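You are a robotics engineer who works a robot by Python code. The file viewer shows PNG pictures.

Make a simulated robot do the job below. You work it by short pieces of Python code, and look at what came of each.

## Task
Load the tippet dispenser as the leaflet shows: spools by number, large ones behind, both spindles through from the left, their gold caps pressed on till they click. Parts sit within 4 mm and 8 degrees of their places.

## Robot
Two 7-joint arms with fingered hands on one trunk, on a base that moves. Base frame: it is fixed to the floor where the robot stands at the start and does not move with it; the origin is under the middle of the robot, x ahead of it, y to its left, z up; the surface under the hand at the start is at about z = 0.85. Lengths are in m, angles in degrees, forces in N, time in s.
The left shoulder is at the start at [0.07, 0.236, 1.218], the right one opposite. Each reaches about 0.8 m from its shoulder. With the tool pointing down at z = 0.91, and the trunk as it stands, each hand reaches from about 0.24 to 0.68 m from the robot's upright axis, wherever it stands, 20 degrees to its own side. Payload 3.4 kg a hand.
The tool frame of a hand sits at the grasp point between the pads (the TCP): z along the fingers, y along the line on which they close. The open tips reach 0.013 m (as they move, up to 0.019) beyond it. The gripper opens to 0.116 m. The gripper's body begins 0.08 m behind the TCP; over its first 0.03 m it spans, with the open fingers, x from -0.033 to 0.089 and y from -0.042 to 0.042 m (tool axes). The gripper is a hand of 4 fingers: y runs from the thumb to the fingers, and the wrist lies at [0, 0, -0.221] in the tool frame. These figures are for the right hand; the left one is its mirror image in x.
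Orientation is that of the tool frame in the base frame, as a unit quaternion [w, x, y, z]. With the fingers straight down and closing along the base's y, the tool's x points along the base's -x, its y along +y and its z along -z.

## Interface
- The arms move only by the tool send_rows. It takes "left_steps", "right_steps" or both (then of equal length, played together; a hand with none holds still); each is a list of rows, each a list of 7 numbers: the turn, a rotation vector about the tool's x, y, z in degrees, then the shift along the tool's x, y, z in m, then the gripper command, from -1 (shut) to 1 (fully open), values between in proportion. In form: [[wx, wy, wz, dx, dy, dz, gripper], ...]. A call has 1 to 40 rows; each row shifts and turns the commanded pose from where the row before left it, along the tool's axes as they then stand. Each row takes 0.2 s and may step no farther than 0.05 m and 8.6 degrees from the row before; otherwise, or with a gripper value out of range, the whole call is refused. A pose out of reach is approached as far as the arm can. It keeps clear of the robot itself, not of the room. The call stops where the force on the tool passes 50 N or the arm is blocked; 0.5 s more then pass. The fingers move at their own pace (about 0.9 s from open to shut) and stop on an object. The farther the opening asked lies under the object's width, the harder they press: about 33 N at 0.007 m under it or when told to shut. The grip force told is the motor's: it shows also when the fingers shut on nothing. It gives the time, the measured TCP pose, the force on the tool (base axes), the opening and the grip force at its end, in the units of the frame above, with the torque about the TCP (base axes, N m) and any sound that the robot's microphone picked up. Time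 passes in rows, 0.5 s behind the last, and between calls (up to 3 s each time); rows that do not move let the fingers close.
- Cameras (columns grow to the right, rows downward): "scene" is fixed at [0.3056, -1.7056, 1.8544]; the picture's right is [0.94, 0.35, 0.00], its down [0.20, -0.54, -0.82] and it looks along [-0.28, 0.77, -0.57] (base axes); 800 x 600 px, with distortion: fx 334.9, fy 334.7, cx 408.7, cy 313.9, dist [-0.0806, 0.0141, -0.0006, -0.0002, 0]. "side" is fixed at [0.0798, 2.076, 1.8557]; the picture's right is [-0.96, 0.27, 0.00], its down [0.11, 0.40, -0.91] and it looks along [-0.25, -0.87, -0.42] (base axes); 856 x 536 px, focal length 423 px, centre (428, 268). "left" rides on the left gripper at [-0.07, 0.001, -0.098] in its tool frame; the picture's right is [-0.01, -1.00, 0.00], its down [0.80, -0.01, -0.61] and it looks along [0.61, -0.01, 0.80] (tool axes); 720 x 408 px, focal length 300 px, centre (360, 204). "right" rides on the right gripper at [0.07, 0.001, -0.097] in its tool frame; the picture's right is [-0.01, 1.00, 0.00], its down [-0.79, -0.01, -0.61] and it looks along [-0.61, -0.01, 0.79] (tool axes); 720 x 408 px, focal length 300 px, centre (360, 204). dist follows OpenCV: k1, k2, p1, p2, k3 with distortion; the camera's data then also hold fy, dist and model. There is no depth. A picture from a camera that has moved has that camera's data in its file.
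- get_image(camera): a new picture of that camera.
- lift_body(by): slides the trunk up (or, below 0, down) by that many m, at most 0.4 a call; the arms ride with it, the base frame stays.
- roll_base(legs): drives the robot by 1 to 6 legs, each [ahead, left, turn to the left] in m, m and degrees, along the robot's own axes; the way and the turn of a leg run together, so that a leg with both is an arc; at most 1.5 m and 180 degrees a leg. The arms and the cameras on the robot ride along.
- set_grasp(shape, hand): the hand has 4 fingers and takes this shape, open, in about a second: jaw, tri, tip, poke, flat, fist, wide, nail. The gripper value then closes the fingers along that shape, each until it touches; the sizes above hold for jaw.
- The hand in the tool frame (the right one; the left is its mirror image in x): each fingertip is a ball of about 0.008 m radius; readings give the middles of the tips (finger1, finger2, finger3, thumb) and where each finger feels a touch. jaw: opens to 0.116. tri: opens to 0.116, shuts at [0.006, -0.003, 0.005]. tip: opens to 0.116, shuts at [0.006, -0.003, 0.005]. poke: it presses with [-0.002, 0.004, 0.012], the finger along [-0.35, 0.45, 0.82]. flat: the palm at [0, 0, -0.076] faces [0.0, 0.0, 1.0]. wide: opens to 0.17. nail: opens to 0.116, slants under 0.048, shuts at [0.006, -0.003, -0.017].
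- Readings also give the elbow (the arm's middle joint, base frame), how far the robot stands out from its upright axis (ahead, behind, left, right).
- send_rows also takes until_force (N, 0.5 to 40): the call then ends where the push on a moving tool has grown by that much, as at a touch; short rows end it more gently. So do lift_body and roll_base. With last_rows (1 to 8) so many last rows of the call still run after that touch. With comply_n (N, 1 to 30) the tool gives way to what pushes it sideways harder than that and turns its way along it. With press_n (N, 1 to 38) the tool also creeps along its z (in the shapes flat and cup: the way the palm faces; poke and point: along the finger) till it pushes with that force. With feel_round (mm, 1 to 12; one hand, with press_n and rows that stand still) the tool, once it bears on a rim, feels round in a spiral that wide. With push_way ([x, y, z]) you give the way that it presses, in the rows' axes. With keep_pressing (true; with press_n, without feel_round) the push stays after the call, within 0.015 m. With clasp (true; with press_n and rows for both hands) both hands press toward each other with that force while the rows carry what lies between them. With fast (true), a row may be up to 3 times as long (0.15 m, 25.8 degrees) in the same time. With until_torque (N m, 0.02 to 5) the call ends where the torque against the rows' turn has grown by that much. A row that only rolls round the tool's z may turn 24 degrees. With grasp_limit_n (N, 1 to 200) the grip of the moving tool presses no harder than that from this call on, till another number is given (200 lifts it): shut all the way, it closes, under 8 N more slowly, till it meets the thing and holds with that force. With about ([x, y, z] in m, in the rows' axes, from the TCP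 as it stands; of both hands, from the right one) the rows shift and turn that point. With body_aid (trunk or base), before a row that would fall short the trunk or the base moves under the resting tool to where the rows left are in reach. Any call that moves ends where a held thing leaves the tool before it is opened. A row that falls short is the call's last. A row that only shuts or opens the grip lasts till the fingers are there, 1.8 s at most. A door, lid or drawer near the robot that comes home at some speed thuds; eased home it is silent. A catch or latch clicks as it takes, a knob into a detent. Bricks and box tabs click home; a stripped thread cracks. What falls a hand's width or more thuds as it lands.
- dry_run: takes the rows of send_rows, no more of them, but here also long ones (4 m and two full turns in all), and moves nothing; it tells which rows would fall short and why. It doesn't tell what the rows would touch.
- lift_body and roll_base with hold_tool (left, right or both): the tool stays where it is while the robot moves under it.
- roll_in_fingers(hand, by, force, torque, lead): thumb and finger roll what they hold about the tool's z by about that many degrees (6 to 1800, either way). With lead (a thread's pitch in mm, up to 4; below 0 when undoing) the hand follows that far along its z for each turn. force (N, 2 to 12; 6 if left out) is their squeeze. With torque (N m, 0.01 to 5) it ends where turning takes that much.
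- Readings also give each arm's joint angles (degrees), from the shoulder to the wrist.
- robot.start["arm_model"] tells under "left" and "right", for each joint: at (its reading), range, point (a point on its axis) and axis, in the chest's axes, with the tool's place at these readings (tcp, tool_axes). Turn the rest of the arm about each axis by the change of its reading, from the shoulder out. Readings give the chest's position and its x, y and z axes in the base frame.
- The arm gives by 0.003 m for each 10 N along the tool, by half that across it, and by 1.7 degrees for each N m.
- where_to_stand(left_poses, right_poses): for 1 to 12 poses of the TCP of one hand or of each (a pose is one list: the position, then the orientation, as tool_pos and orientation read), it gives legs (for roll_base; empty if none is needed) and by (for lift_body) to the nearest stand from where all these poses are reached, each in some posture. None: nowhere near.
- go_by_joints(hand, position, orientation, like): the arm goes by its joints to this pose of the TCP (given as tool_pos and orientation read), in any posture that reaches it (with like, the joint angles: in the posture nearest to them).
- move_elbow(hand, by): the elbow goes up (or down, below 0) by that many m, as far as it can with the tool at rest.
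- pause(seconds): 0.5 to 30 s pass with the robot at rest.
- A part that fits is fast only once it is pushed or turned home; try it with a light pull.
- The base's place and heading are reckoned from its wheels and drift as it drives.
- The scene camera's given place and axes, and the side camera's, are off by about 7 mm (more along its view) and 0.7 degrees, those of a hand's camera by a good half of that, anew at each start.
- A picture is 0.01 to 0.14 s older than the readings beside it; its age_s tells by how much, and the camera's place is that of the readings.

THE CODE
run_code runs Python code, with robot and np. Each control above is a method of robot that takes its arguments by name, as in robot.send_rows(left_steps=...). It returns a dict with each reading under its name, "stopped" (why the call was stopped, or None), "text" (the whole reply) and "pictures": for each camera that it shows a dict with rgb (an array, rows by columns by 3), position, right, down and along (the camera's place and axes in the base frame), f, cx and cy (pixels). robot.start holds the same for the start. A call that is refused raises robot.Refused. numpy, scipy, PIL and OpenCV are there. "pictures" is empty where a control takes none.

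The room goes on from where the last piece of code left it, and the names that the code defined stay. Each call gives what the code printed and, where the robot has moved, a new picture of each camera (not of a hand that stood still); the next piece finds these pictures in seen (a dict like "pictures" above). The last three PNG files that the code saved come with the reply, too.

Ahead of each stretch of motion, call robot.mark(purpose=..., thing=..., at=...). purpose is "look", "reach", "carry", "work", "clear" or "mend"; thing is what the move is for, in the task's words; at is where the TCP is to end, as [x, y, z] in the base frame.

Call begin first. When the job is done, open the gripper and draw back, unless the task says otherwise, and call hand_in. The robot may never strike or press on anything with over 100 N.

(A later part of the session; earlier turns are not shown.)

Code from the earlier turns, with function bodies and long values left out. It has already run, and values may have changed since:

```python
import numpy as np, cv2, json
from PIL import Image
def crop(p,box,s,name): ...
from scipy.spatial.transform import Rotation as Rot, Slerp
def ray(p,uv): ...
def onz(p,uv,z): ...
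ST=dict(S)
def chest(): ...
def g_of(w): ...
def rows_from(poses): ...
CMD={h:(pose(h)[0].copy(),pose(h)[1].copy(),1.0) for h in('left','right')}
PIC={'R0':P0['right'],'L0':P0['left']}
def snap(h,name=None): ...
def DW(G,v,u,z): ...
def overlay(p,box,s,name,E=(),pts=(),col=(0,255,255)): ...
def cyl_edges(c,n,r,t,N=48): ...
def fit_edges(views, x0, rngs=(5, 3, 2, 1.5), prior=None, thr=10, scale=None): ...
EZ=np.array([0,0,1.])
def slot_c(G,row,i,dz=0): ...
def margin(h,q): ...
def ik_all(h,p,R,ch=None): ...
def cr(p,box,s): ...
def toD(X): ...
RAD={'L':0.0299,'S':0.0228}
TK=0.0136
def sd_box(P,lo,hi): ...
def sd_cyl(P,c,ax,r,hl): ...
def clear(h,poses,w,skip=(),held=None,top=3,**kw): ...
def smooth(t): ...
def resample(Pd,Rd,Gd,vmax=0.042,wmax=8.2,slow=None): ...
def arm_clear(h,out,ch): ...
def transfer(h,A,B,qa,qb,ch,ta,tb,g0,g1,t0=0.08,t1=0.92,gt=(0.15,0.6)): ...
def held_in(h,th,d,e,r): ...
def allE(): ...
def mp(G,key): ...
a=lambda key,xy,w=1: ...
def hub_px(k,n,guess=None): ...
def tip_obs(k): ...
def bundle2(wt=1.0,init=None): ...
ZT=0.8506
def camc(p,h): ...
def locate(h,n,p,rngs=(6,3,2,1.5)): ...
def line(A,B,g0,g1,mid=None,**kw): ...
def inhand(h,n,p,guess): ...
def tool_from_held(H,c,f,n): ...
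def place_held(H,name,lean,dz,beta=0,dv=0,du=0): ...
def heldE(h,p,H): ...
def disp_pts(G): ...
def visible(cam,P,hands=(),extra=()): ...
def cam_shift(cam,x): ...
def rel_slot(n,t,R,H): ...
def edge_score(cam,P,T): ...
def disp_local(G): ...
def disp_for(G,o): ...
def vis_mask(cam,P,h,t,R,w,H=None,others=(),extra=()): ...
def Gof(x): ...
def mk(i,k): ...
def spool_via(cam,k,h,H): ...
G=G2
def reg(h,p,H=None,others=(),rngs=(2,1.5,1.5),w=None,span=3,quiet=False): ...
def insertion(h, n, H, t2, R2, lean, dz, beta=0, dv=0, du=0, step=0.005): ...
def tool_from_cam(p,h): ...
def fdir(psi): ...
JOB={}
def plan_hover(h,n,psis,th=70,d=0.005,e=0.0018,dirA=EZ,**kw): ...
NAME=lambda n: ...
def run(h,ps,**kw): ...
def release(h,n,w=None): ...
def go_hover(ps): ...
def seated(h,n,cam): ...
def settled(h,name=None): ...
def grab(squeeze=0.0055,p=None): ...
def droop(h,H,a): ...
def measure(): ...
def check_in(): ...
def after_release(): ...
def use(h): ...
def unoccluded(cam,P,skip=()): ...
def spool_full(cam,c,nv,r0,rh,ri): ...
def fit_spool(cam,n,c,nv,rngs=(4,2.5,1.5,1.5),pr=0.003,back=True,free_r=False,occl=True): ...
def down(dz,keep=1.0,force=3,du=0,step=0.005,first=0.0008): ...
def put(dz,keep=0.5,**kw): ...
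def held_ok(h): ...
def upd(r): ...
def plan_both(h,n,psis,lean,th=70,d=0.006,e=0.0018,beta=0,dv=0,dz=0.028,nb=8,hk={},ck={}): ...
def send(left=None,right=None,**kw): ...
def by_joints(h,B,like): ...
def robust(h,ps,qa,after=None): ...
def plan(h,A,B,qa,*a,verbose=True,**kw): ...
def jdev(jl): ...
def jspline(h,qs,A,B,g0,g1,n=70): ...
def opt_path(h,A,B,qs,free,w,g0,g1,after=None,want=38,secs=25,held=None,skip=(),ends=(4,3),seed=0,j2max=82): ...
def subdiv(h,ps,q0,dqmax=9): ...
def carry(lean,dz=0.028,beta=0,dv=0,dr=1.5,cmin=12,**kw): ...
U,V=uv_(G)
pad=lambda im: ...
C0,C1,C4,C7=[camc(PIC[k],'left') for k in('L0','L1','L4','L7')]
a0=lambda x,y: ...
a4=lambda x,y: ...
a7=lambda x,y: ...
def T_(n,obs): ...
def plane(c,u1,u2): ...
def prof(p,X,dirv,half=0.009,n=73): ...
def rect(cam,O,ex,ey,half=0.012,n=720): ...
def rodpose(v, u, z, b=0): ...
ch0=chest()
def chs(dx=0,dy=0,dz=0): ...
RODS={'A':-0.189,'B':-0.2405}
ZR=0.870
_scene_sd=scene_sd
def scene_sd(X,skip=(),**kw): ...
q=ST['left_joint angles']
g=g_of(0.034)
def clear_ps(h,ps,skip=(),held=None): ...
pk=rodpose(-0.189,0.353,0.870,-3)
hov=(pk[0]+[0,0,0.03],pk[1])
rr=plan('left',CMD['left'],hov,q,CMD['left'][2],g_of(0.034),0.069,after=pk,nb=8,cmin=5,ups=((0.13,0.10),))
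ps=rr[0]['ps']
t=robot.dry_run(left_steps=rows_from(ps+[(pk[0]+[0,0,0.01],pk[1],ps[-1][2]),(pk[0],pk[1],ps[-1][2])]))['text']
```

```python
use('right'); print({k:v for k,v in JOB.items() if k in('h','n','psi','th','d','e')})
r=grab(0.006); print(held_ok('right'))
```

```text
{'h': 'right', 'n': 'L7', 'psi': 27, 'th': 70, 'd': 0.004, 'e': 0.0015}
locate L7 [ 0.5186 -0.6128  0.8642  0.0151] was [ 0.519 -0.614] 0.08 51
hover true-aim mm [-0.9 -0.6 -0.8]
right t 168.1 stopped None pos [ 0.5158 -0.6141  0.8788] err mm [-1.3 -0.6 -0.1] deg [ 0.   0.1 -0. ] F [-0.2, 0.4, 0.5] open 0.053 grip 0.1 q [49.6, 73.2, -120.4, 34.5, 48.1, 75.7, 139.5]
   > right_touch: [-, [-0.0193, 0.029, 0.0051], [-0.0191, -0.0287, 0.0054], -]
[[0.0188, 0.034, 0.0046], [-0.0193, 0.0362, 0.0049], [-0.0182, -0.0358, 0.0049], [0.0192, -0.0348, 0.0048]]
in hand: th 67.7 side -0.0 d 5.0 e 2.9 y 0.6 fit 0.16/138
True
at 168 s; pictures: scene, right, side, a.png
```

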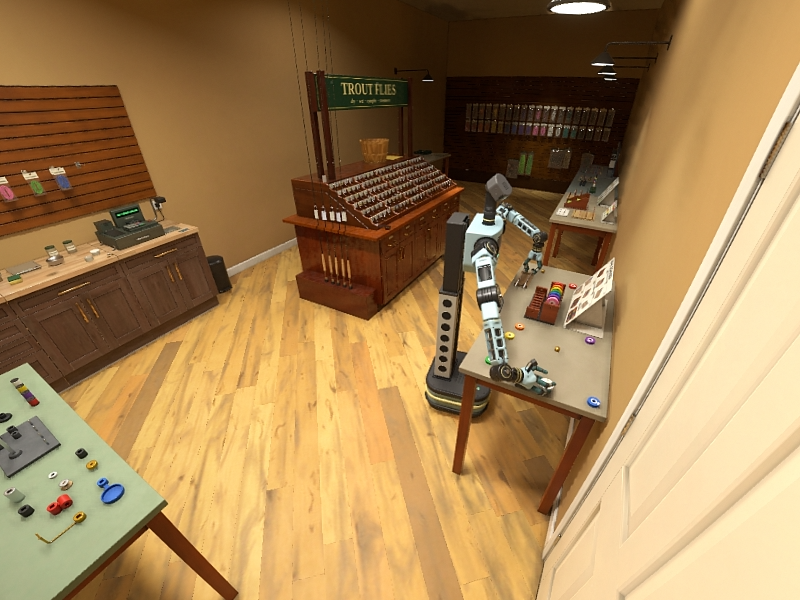

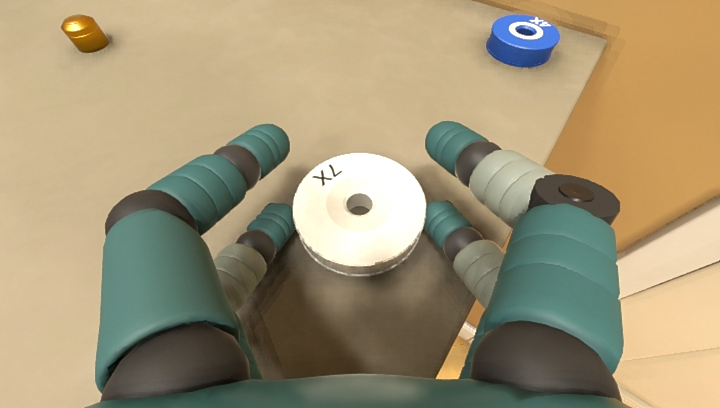

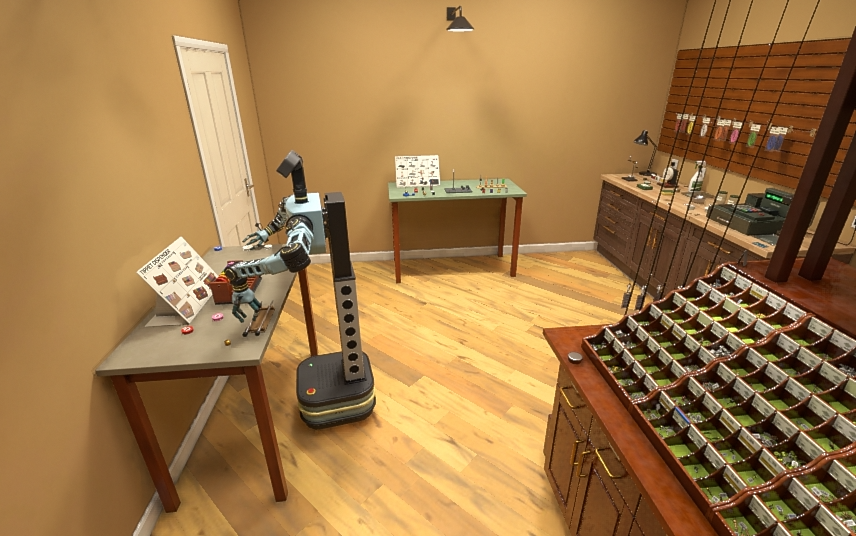

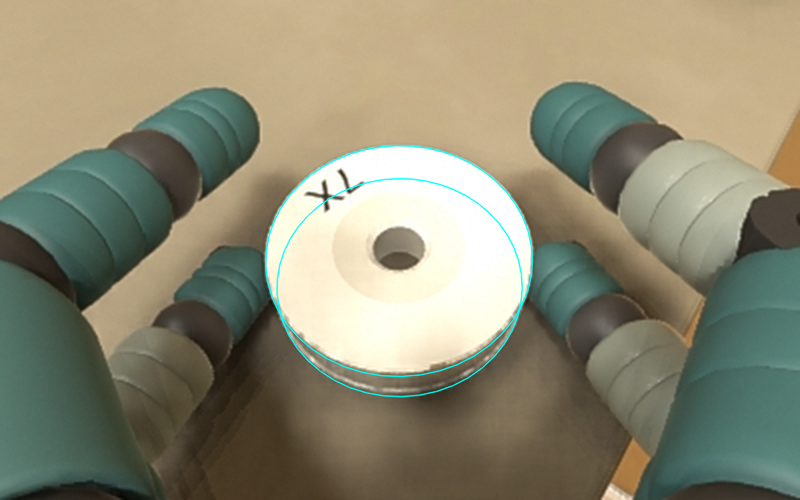

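```python
print(clear('right',[place_held(droop('right',JOB['H'],1),'L7',-1,0.008)],JOB['w'],('L7',)))
o=carry(-1,dz=0.028,dr=1,ups=(0.10,0.14,0.18))
```

```text
[(1.6, 'endR'), (14.8, 'rear'), (18.7, 'pL6')]
   n 32 m 25 j6 rob (np.float64(0.0), 25, 14, 15) (-1.7, 'table') (26.2, 'endR') up 0.14 [ 86  61 -91 118 -85  67  64]
   n 32 m 21 j6 rob (np.float64(0.0), 20, 13, 14) (-1.7, 'table') (26.1, 'endR') up 0.14 [ 87  61 -92 118 -85  67  64]
right t 175.8 stopped None pos [ 0.5193 -0.1434  0.9805] err mm [ 0.5  1.8 -0.8] deg [0.1 0.2 0.1] F [-0.4, 0.2, -0.7] open 0.0522 grip 0.0 q [90.1, 61.3, -96.1, 117.8, -83.3, 65.3, 63.8]
   > right_touch: [-, [-0.0189, 0.0291, 0.0058], [-0.0191, -0.0291, 0.0052], -]
in hand: th 73.1 side 0.6 d 4.8 e 1.0 y 0.4 fit 0.20/99
reg shift(v,u,z) mm [ 1.4  0.9 -1.2] turn [-0.    0.13  0.21] fit 0.14/116
spool vs seat (v,u,z) mm [ 1.5 -0.9 27.5] tilt 4.5 yaw 0.5
true-aim (v,u,z) [ 1.5  0.6 -0.9]
at 176 s; pictures: scene, right, side, a.png
```

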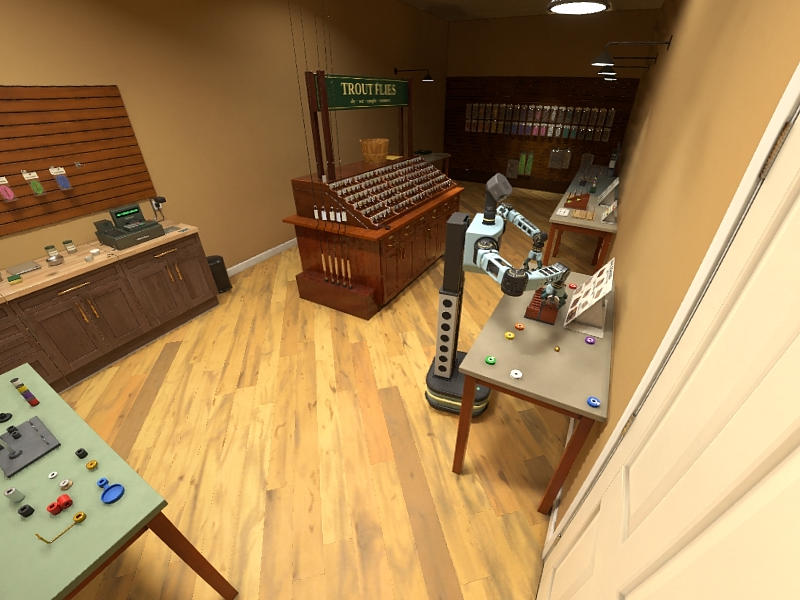

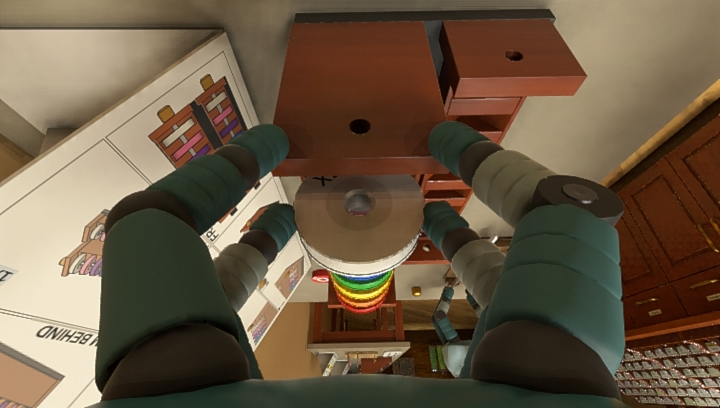

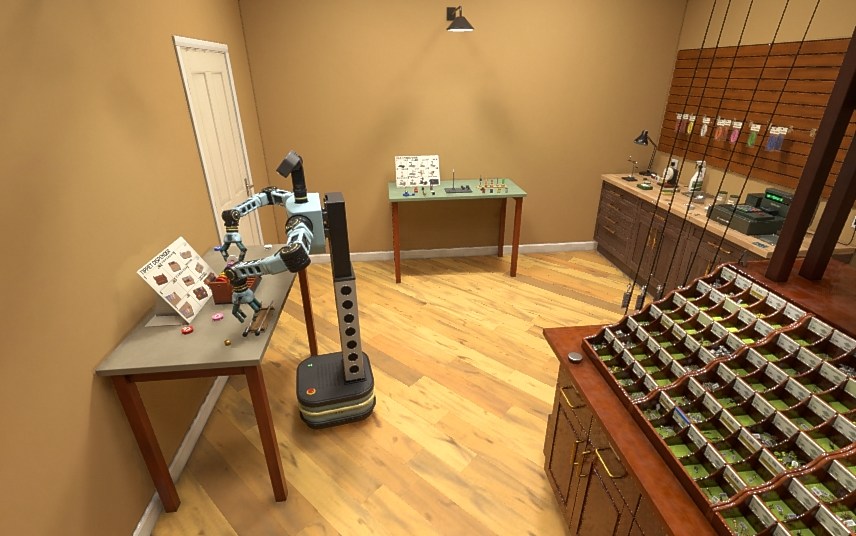

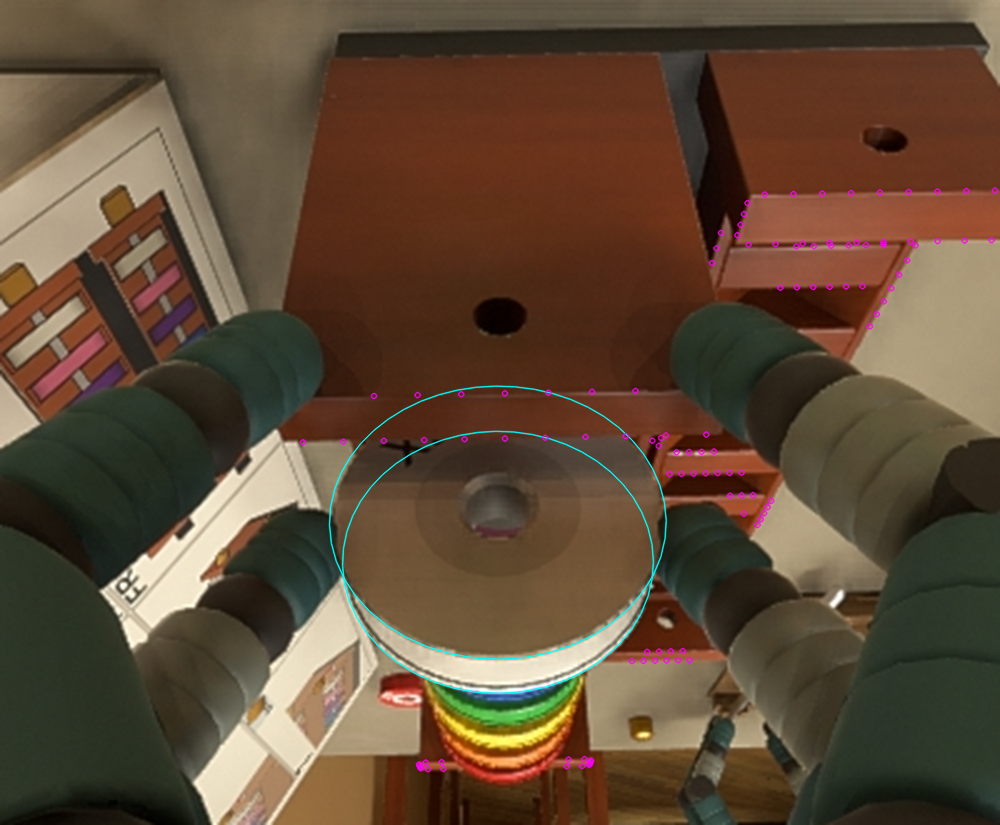

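```python
print([clear('right',[place_held(JOB['H'],'L7',-1,dz)],JOB['w'],('L7',),top=1) for dz in(0.014,0.011,0.008)])
ok=put(0.010,keep=0.5)
```

```text
[[(2.0, 'endR')], [(2.0, 'endR')], [(2.0, 'endR')]]
clear [(2.8, 'endR'), (17.2, 'rear'), (17.7, 'pL6')] shift [ -1.4   1.  -15.7]
right t 177.2 stopped None pos [ 0.5178 -0.1442  0.9658] err mm [ 0.2 -0.2  0.1] deg [-0.2  0.1  0.3] F [0.4, 0.8, -0.3] open 0.0524 grip 0.0 q [89.9, 58.1, -97.7, 117.6, -87.8, 67.4, 67.2]
   > right_touch: [-, [-0.019, 0.0285, 0.0047], [-0.0187, -0.0299, 0.0045], -]
reg shift(v,u,z) mm [ 1.   0.8 -0. ] turn [ 0.12  0.01 -0.04] fit 0.31/114
spool vs seat (v,u,z) mm [-0.7 -0.4 10.3] tilt -0.2 yaw -0.0
slip in fingers (v,u,z) mm [ 0.   4.3 -2.4] 0.17 35
NOT RELEASED
at 177 s; pictures: scene, right, side, a.png
```

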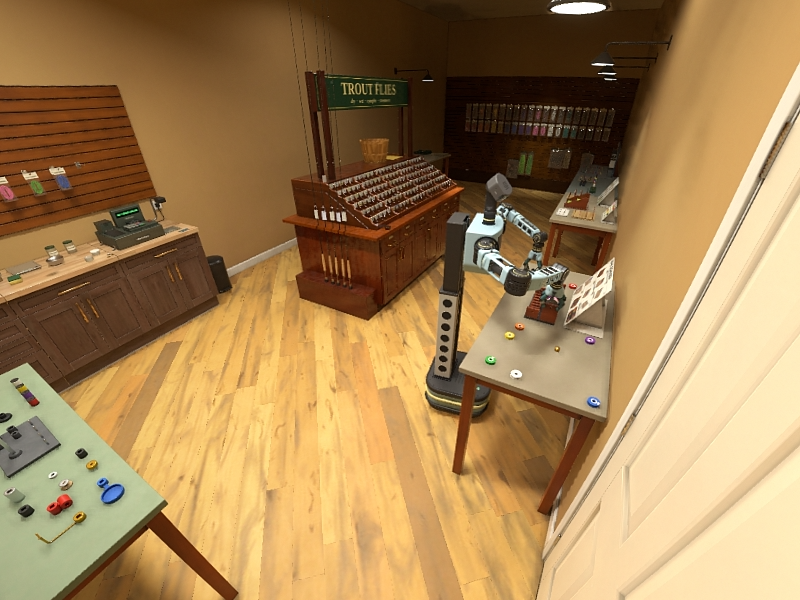

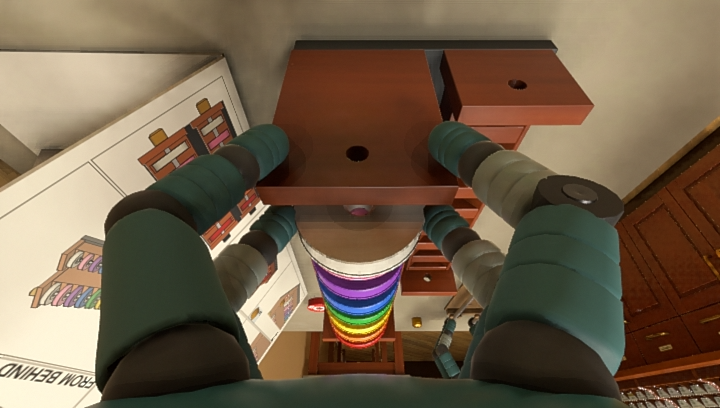

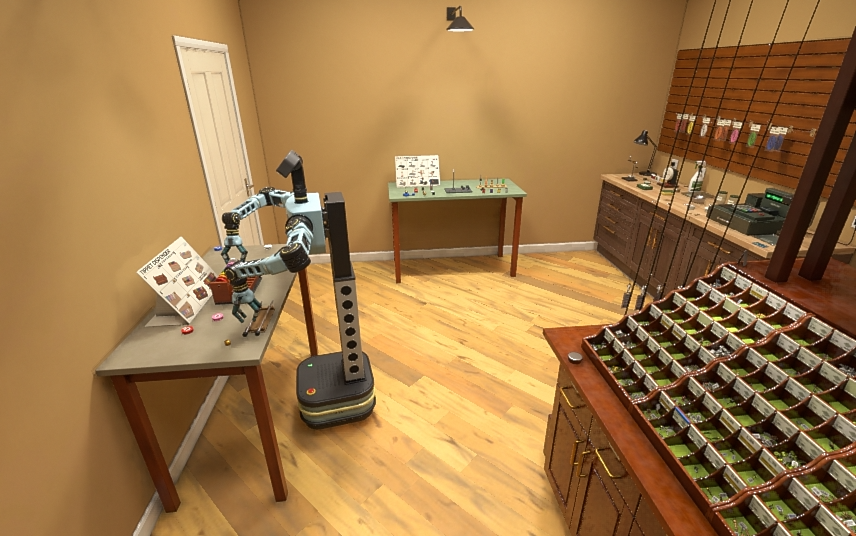

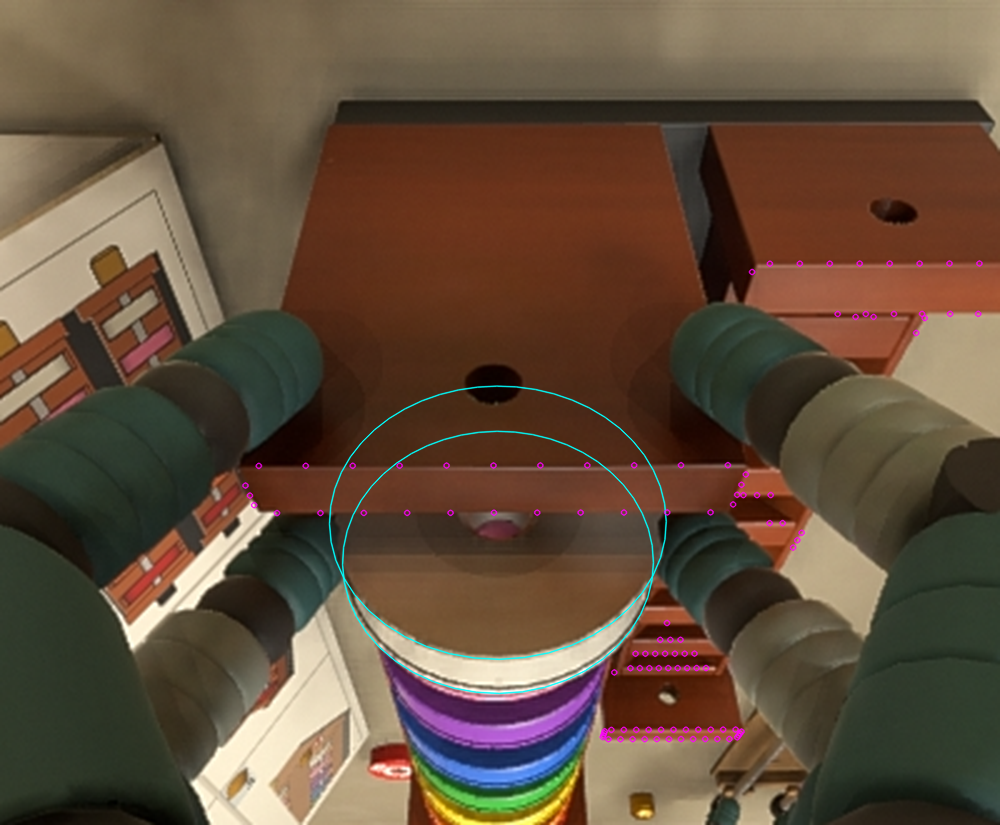

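```python
r=release('right','L7'); after_release(); p=PIC['rel']; PIC['R_rear']=p; c2,t2,R2,Pv=reg('right',p)
E=[]
for i in (7,): E+=cyl_edges(slot_c(G,'L',i,-0.0015),U,RAD['L'],TK)
E+=cyl_edges(DW(G,0,-G['Lo'],G['zhR']),U,0.00425,0)+cyl_edges(DW(G,G['vF'],-G['Lo'],G['zhF']),U,0.00425,0)
overlay(c2,(260,60,560,330),3.5,'a.png',E)
crop(PIC['grip'],(45,0,125,70),10,'b.png')
```

```text
right t 178.5 stopped None pos [ 0.5179 -0.144   0.9654] err mm [ 0.3 -0.  -0.3] deg [-0.   0.1  0.1] F [0.6, 0.8, -0.3] open 0.0679 grip 0.1 q [89.9, 58.1, -97.7, 117.6, -87.8, 67.4, 67.2]
L7 seat offset (v,u,z) mm [-0.1 -6.   2.7] 0.5 32
reg shift(v,u,z) mm [ 0.7  0.5 -0.1] turn [ 0.17 -0.08 -0.11] fit 0.18/162
at 179 s; pictures: scene, right, side, a.png, b.png
```

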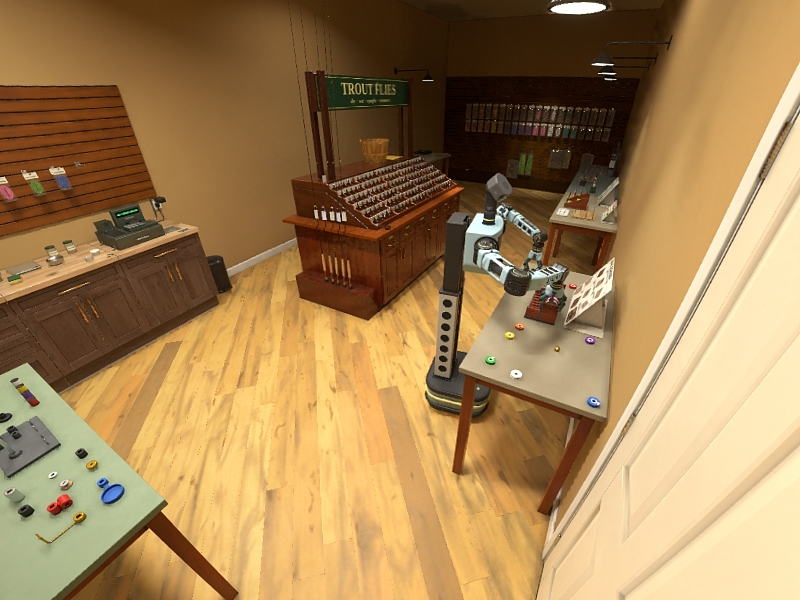

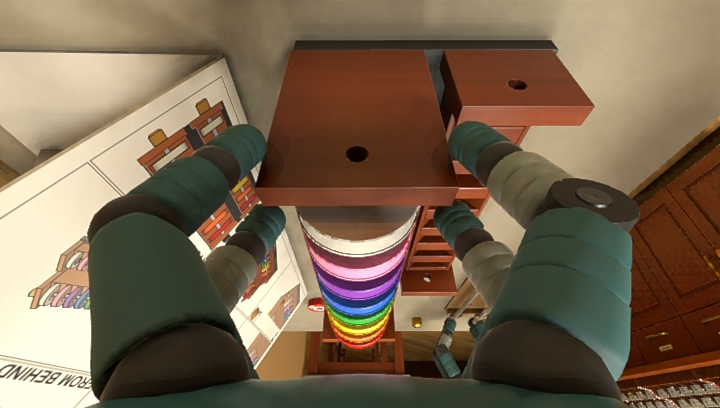

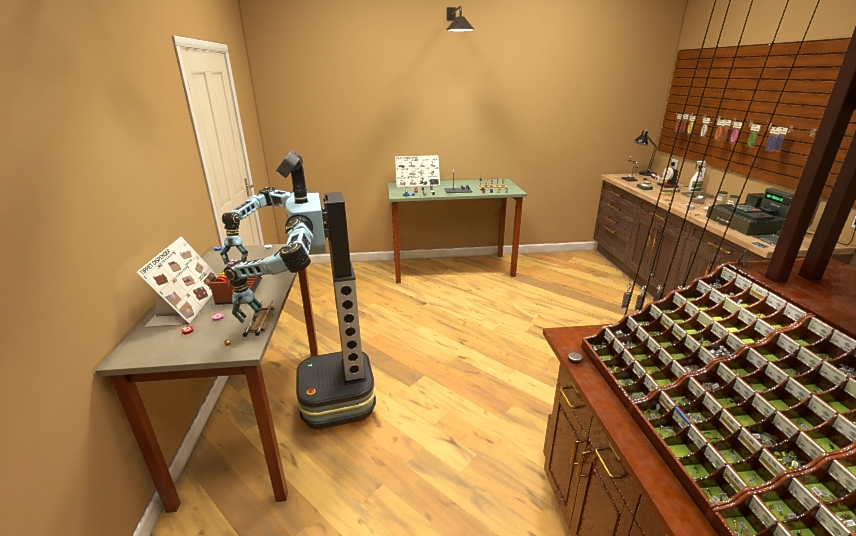

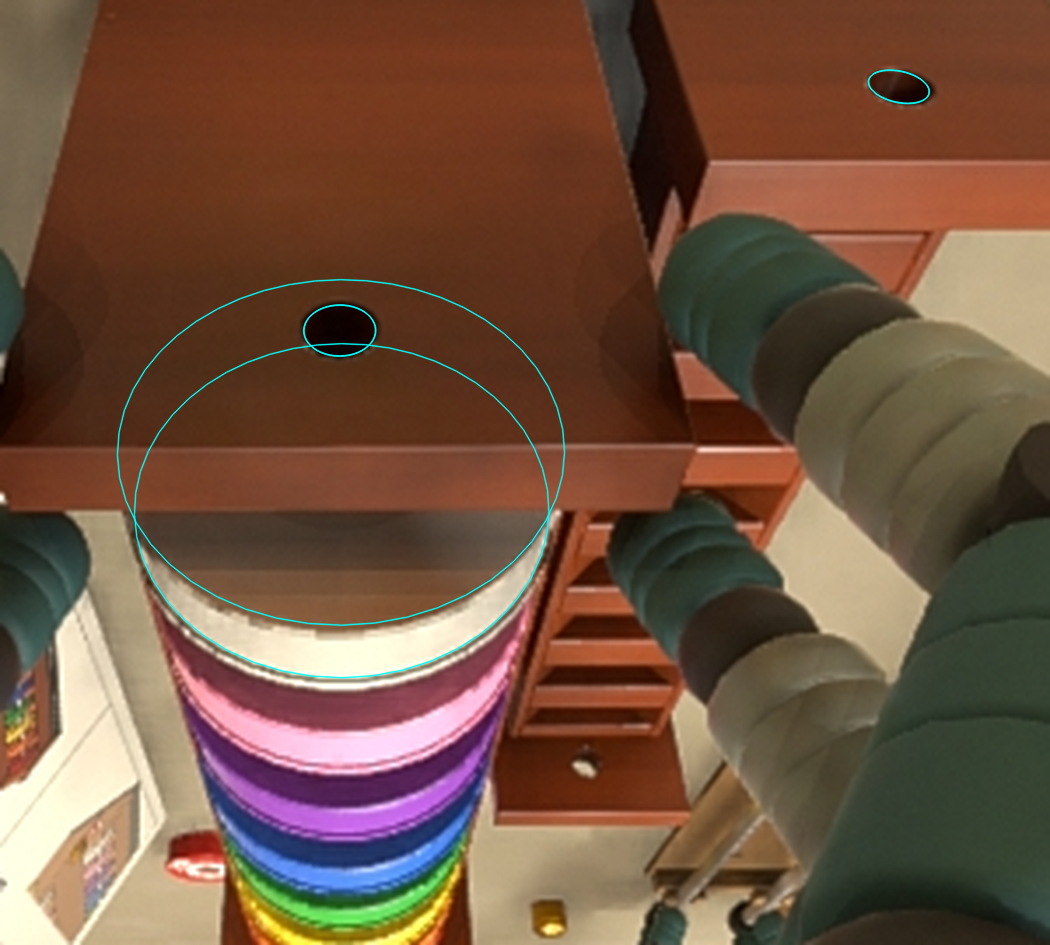

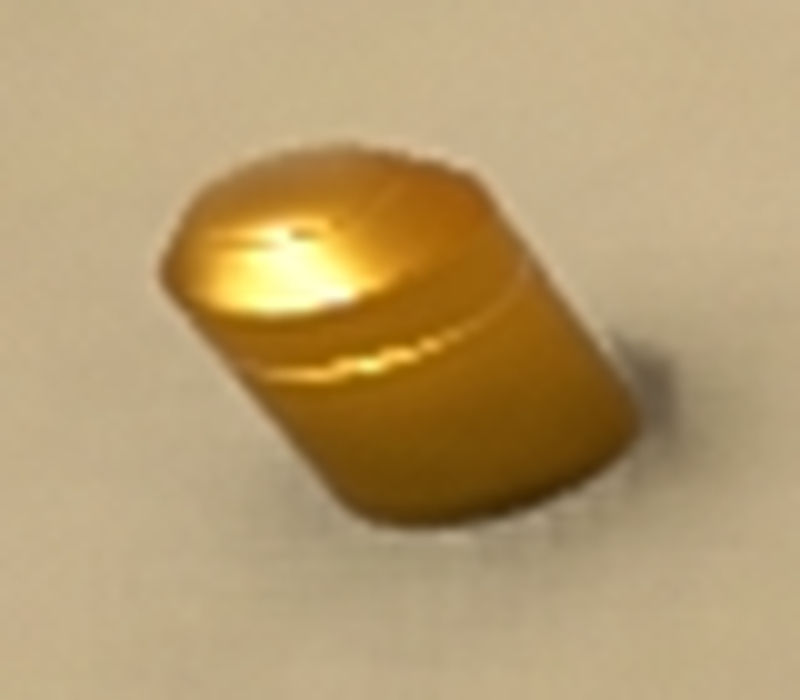

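```python
def rod_view(cam,a,b,r=0.004,t0=0.03,t1=0.97,n=60):
    t=np.linspace(t0,t1,n); C=a+(b-a)*t[:,None]; d=(b-a)/np.linalg.norm(b-a)
    w=cam['position']-C; w-=np.outer(w@d,d); D=np.linalg.norm(w,axis=1,keepdims=True); w/=D; s=np.cross(d,w); k=r/D
    P=np.vstack([C+r*(k*w+np.sqrt(1-k*k)*s),C+r*(k*w-np.sqrt(1-k*k)*s)])
    return cam,P,np.tile(d,(2*n,1)),np.ones(2*n,bool)
p=settled('left','rodhov'); cam=camc(p,'left'); t,R=tool_from_cam(p,'left'); print('true-aim',np.round((toD(t)-toD(CMD['left'][0]))*1e3,1))
f=lambda x: rod_view(cam,DW(G,x[0],0.153,x[2]),DW(G,x[1],0.42,x[2]))
x,e,N,_=fit_edges([f],[-0.1878,-0.1882,0.870],rngs=(3,2,1.5),thr=6,prior=lambda y:[(y[2]-0.870)/0.002]); print('single view',x,e,N)
f7=lambda x: rod_view(C7,DW(G,x[0],0.153,x[2]),DW(G,x[1],0.42,x[2]),t1=0.8)
f4=lambda x: rod_view(C4,DW(G,x[0],0.153,x[2]),DW(G,x[1],0.42,x[2]),t0=0.3,t1=0.6)
x2,e,N,_=fit_edges([f,f7],[-0.1878,-0.1882,0.870],rngs=(3,2,1.5),thr=6); print('two views',x2,e,N)
ah=lambda x,y: np.array([160+x/2.4,y/2.4])
T_('screw1',[(cam,ah(401,663)),(C0,a0(783,436)),(C4,a4(394,405)),(C7,a7(965,303))]); T_('screw2',[(cam,ah(372,305)),(C0,a0(257,343)),(C7,a7(1072,715))])
T_('tipA',[(cam,ah(477,847)),(C0,a0(1106,412)),(C4,a4(538,662)),(C7,a7(868,74))])
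P=f(x)[1]; overlay(cam,(320,280,400,380),9,'a.png',cyl_edges(DW(G,x[0],0.153,x[2]),U,0.003,0)+cyl_edges(DW(G,x[0],0.154,x[2]),U,0.004,0),P[::3])
```

```text
true-aim [ 1.1  0.7 -1.9]
single view [-0.1873 -0.1876  0.8674] 0.150934935951515 115
two views [-0.1872 -0.1875  0.8714] 0.24444975319392953 206
screw1 [-0.2151  0.239   0.854 ] [array([-1.4,  0.4]), array([-0.4, -0.5]), array([0.4, 0.2]), array([-0.7,  0.1])]
screw2 [-0.215   0.3596  0.8533] [array([-1.5,  0.6]), array([-0.2, -0.8]), array([0.3, 0.4])]
tipA [-0.1891  0.1534  0.8688] [array([-1.8, -0.4]), array([-0.7, -0.7]), array([0.3, 0.5]), array([-1. , -0.2])]
at 179 s; pictures: a.png
```

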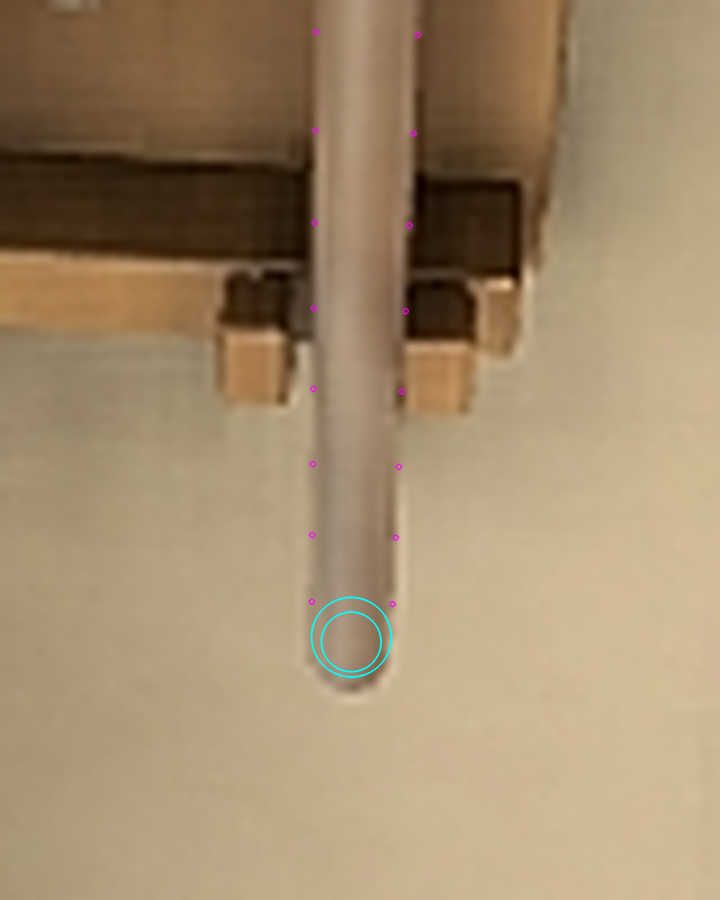

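```python
err=t-CMD['left'][0]
pk=rodpose(-0.1875,0.353,0.8688,-3); pk=(pk[0]-0.8*err,pk[1]); g=CMD['left'][2]
ps=line(CMD['left'],pk,g,g)+[(pk[0],pk[1],g),(pk[0],pk[1],-1.0)]
robot.mark(purpose='reach',thing='rear spindle',at=pk[0].tolist()); r=send(left=ps); print(r['text'][:1500])
p=settled('left','rodgrip'); cam=camc(p,'left'); t,R=tool_from_cam(p,'left'); print('true-aim',np.round((toD(t)-toD(CMD['left'][0]))*1e3,1),toD(t+R@[0,0,0.005]))
E=[(DW(G,-0.1875+s,0.153,0.869),DW(G,-0.1875+s,0.435,0.869)) for s in(-0.004,0.004)]
overlay(cam,(260,0,460,408),2.6,'a.png',E,[DW(G,-0.1875,0.1534,0.8688)])
```

```text
left t 181.9 stopped stopped in row 5 (left hand): the held thing left the tool; the commanded pose is now the measured one pos [0.4122 0.3604 0.8743] err mm [-1.1  1.1 -1. ] deg [0.2 0.2 0.2] F [-0.3, -0.2, -0.8] open 0.0 grip 33.0 q [56.4, 89.9, -81.6, 125.6, -103.8, 72.6, 28.4]
   > stopped in row 5 (left hand): the held thing left the tool; the commanded pose is now the measured one
clock: 181.9
left_tool_pos: [0.4122, 0.3604, 0.8743]
left_orientation: [-0.017, -0.646, 0.763, 0.022]
left_force: [-0.3, -0.2, -0.8]
left_mean force: [0.03, 0.07, -0.08]
left_torque: [0.02, -0.03, -0.01]
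left_opening: 0.0
left_grip_force: 33.0
left_shape: jaw
left_fingertips: [[-0.0186, 0.006, 0.0023], [0.0187, 0.005, 0.0034], [0.0189, 0.0014, -0.0008], [-0.0192, -0.002, 0.0019]]
left_joint angles: [56.4, 89.9, -81.6, 125.6, -103.8, 72.6, 28.4]
left_elbow: [0.1836, 0.5124, 1.2069]
right_tool_pos: [0.5179, -0.144, 0.9654]
right_orientation: [0.114, -0.642, 0.753, 0.091]
right_force: [-0.2, 0.3, -0.9]
right_mean force: [0.06, 0.02, 0.11]
right_torque: [-0.01, 0.02, 0.02]
right_opening: 0.0683
right_grip_force: 0.0
right_shape: tip
right_fingertips: [[0.0182, 0.0421, 0.0045], [-0.0191, 0.042, 0.0046], [-0.0188, -0.0412, 0.0055], [0.0193, -0.043, 0.0048]]
right_joint angles: [89.9, 58.1, -97.7, 117.6, -87.8, 67.4, 67.2]
right_elbow: [0.3257, -0.4504, 1.2166]
left joints allow a turn about the tool's z of: [200.0, -140.0]
trunk travel left (down, up): [-0.727, 0.213]
robot x, y, heading: [0.088, -0.0015, -0.1]
stands out: [0.498, 0.263, 0.574, 0.518]
chest position: [0.091, 0.0021, 1.2206]
chest axes: [[1.0, -0.0004, -0.002], [0.0004, 1.0, -0.0005], [0.002, 0.0005, 1.0]]
stopped in row 5 (left hand): the held thing left the tool; the commanded pose is now the measured one
true-aim [ 0.8 -0.3 -0. ] [-0.1888  0.353   0.8693]
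at 182 s; pictures: scene, left, side, a.png
```

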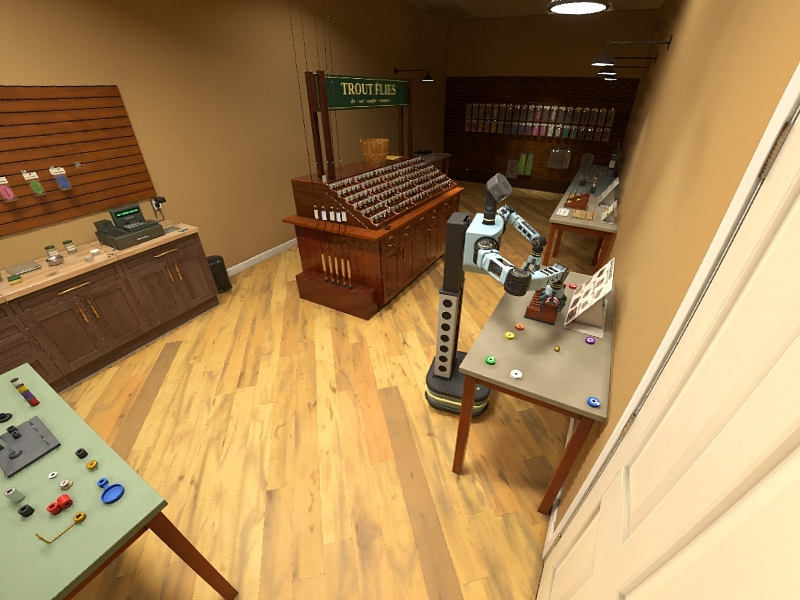

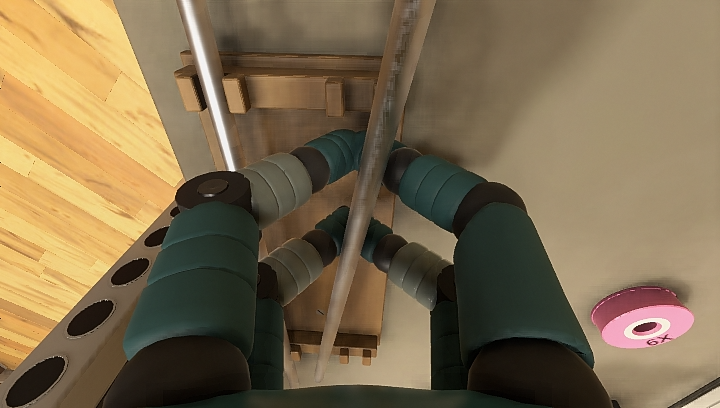

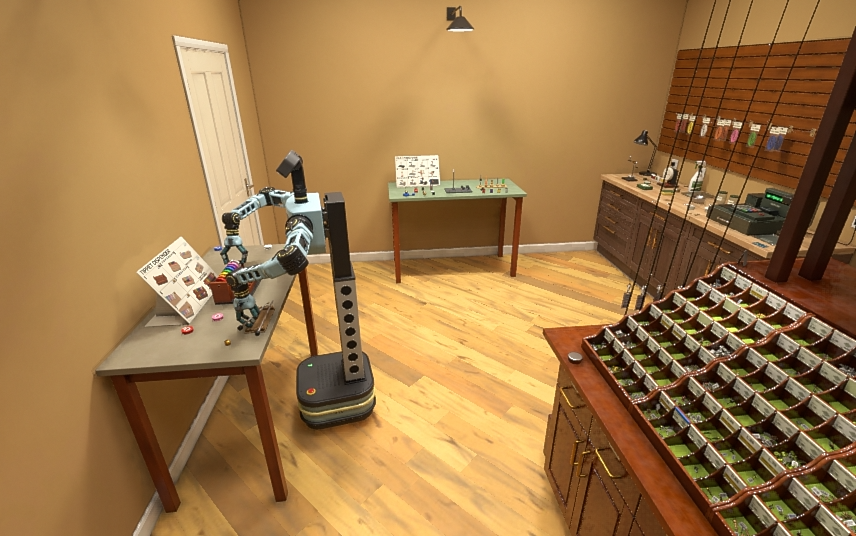

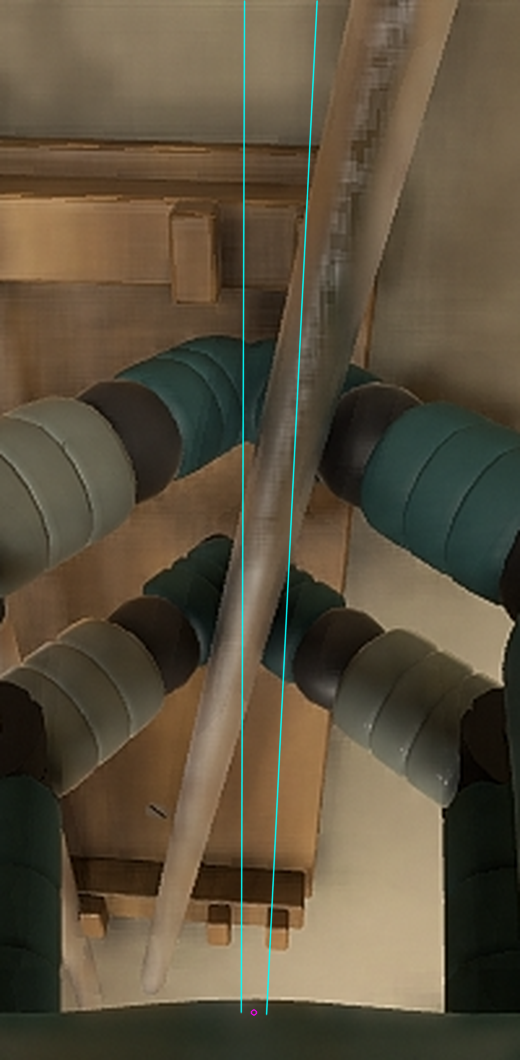

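```python
p=settled('left','rodx'); cam=camc(p,'left'); t,R=tool_from_cam(p,'left')
ag=lambda x,y: np.array([260+x/2.6,y/2.6])
tip=onz(cam,ag(153,983),0.8675); print('tip',toD(tip))
# knob-side guess from apparent width
d=ray(cam,ag(402,5)); w=np.arccos(ray(cam,ag(349,0))@ray(cam,ag(455,12))); top=cam['position']+d*0.004/np.sin(w/2); print('top',toD(top))
a0_=toD(tip); b0_=toD(top)
f=lambda x: rod_view(cam,DW(G,x[0],a0_[1],x[1]),DW(G,x[2],b0_[1],x[3]),t1=0.99,n=120)
x,e,N,_=fit_edges([f],[a0_[0],a0_[2],b0_[0],b0_[2]],rngs=(4,3,2,1.5),thr=6,prior=lambda y:[(y[1]-0.8675)/0.002]); print(x,e,N)
a_=np.array([x[0],a0_[1],x[1]]); b_=np.array([x[2],b0_[1],x[3]])
for u in(0.208,0.334,0.372,0.39,0.44): print(u,np.round(a_+(b_-a_)*(u-a_[1])/(b_[1]-a_[1]),4))
print('tips',np.round(toD(t+np.array(ST['left_fingertips'])@R.T),4))
overlay(cam,(260,0,460,408),2.6,'a.png',[],f(x)[1][::4])
pr=snap('right'); sd=snap('side'); sc=snap('scene')
Image.fromarray(np.hstack([cr(pr,(420,250,510,350),8),cr(sd,(225,280,285,346.67),12)[:800]])).save('b.png')
```

```text
tip [-0.2189  0.1659  0.8675]
top [-0.1771  0.4192  0.9014]
[-0.2189  0.8637 -0.1768  0.8998] 0.16616326290981528 233
0.208 [-0.2119  0.208   0.8697]
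0.334 [-0.191   0.334   0.8877]
0.372 [-0.1847  0.372   0.8931]
0.39 [-0.1817  0.39    0.8957]
0.44 [-0.1734  0.44    0.9028]
tips [[-0.1947  0.3716  0.8724]
 [-0.1937  0.3343  0.8711]
 [-0.1898  0.3341  0.8751]
 [-0.1867  0.3722  0.8723]]
at 182 s; pictures: a.png, b.png
```

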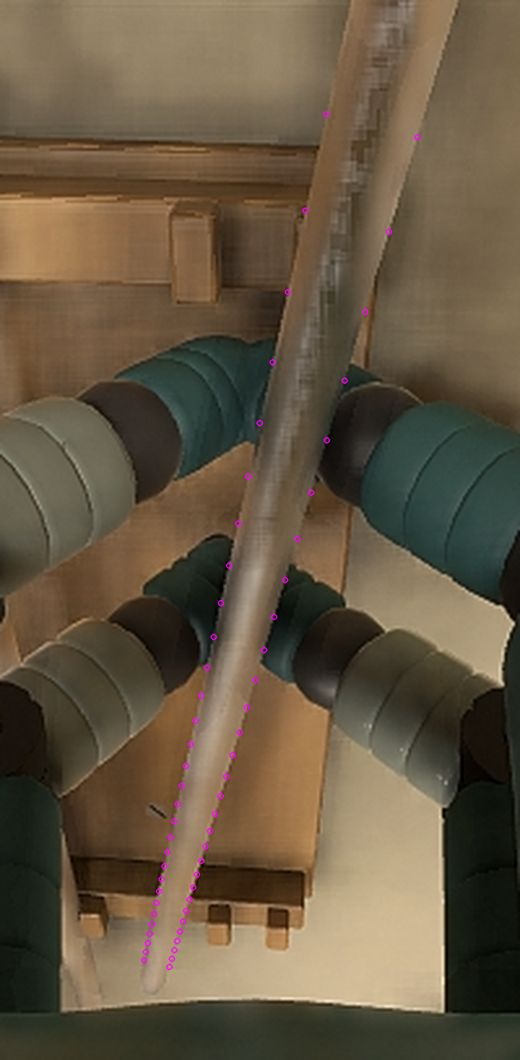

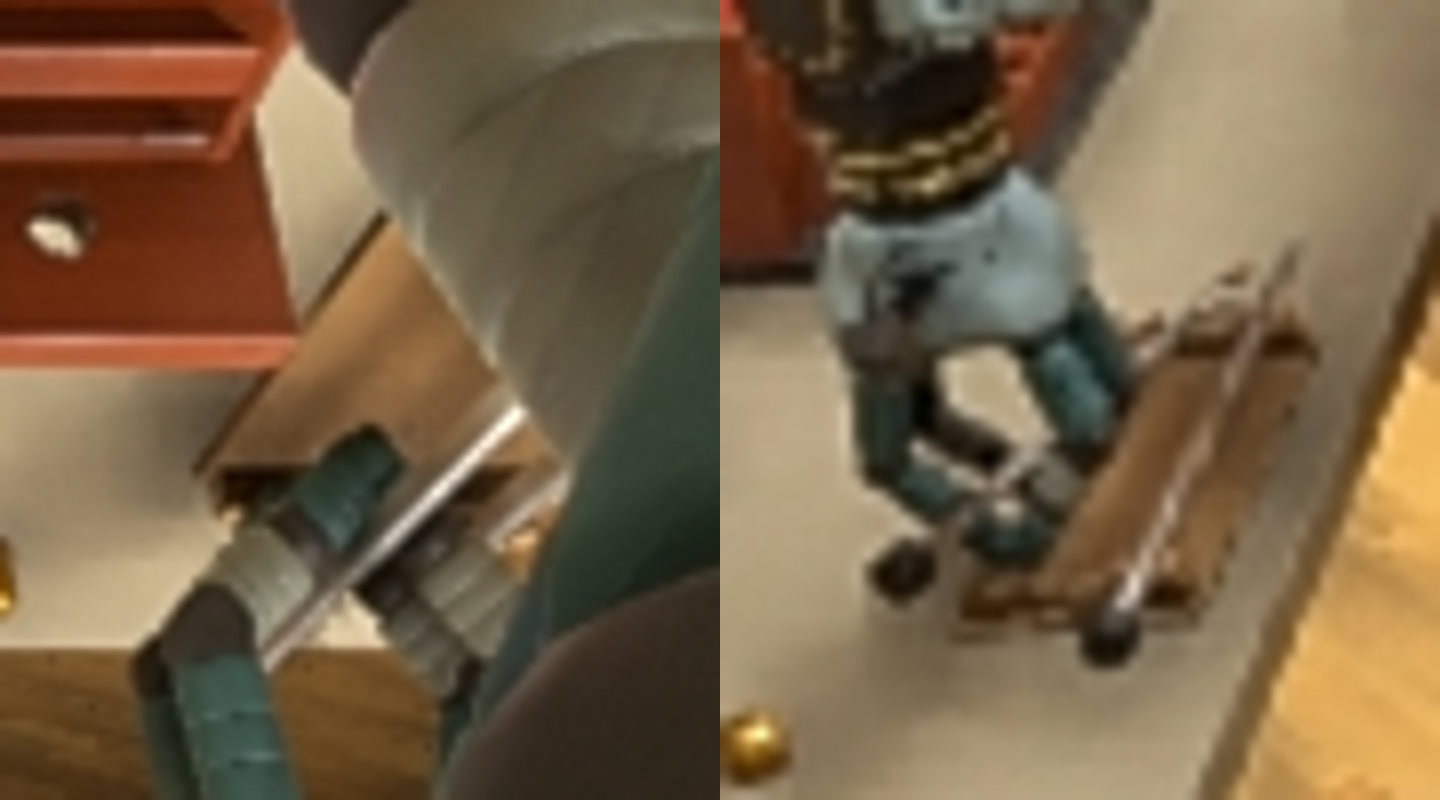

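```python
def rodpose2(a,b,u,roll=0,dz=0):
    # a,b: points (v,u,z) on the rod, a toward the tip
    A_,B_=DW(G,*a),DW(G,*b); x=(A_-B_)/np.linalg.norm(A_-B_); c=A_+(B_-A_)*(u-a[1])/(b[1]-a[1])
    zz=-EZ*np.cos(np.radians(roll))+V*np.sin(np.radians(roll)); zz-=x*(zz@x); zz/=np.linalg.norm(zz); R=np.stack([x,np.cross(zz,x),zz],1)
    return c-R@np.array([0,0,0.005])+[0,0,dz],R
err=t-CMD['left'][0]
B=rodpose2((-0.2119,0.208,0.8697),(-0.1885,0.39,0.8697),0.353,-3); B=(B[0]-0.6*err,B[1]); A=CMD['left']
fr=Slerp([0,1],Rot.from_matrix(np.array([A[1],B[1]])))
ps=[A]+[(A[0]+(B[0]-A[0])*s,fr(s).as_matrix(),-1.0) for s in(0.3,0.7,1.0)]+[(*B,g_of(w)) for w in(0.0035,0.007,0.0105,0.015)]
print(clear('left',[B],0.015,skip=('rodA',)))
robot.mark(purpose='mend',thing='rear spindle',at=B[0].tolist()); r=send(left=ps); print(ST['left_fingertips'])
p=settled('left','rodx'); cam=camc(p,'left'); t,R=tool_from_cam(p,'left'); print('true-aim',np.round((toD(t)-toD(CMD['left'][0]))*1e3,1),toD(t+R@[0,0,0.005]))
E=[(DW(G,-0.2185+s,0.157,0.8697),DW(G,-0.1827+s,0.435,0.8697)) for s in(-0.004,0.004)]
overlay(cam,(260,0,460,408),2.6,'a.png',E)
```

```text
[(3.0, 'rack'), (10.3, 'table'), (13.0, 'rodB')]
left t 182.6 stopped stopped in row 2 (left hand): the held thing left the tool; the commanded pose is now the measured one pos [0.4121 0.3604 0.8747] err mm [ 4.  -0.6 -0. ] deg [0.1 0.5 7.7] F [0.1, 0.3, -0.6] open 0.0 grip 32.9 q [56.3, 90.0, -81.4, 125.6, -103.7, 72.7, 28.5]
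   > stopped in row 2 (left hand): the held thing left the tool; the commanded pose is now the measured one
[[-0.0186, 0.006, 0.0023], [0.0187, 0.005, 0.0034], [0.0189, 0.0014, -0.0008], [-0.0192, -0.002, 0.0019]]
true-aim [ 0.8 -0.3 -0.1] [-0.189   0.353   0.8696]
at 183 s; pictures: scene, side, a.png
```

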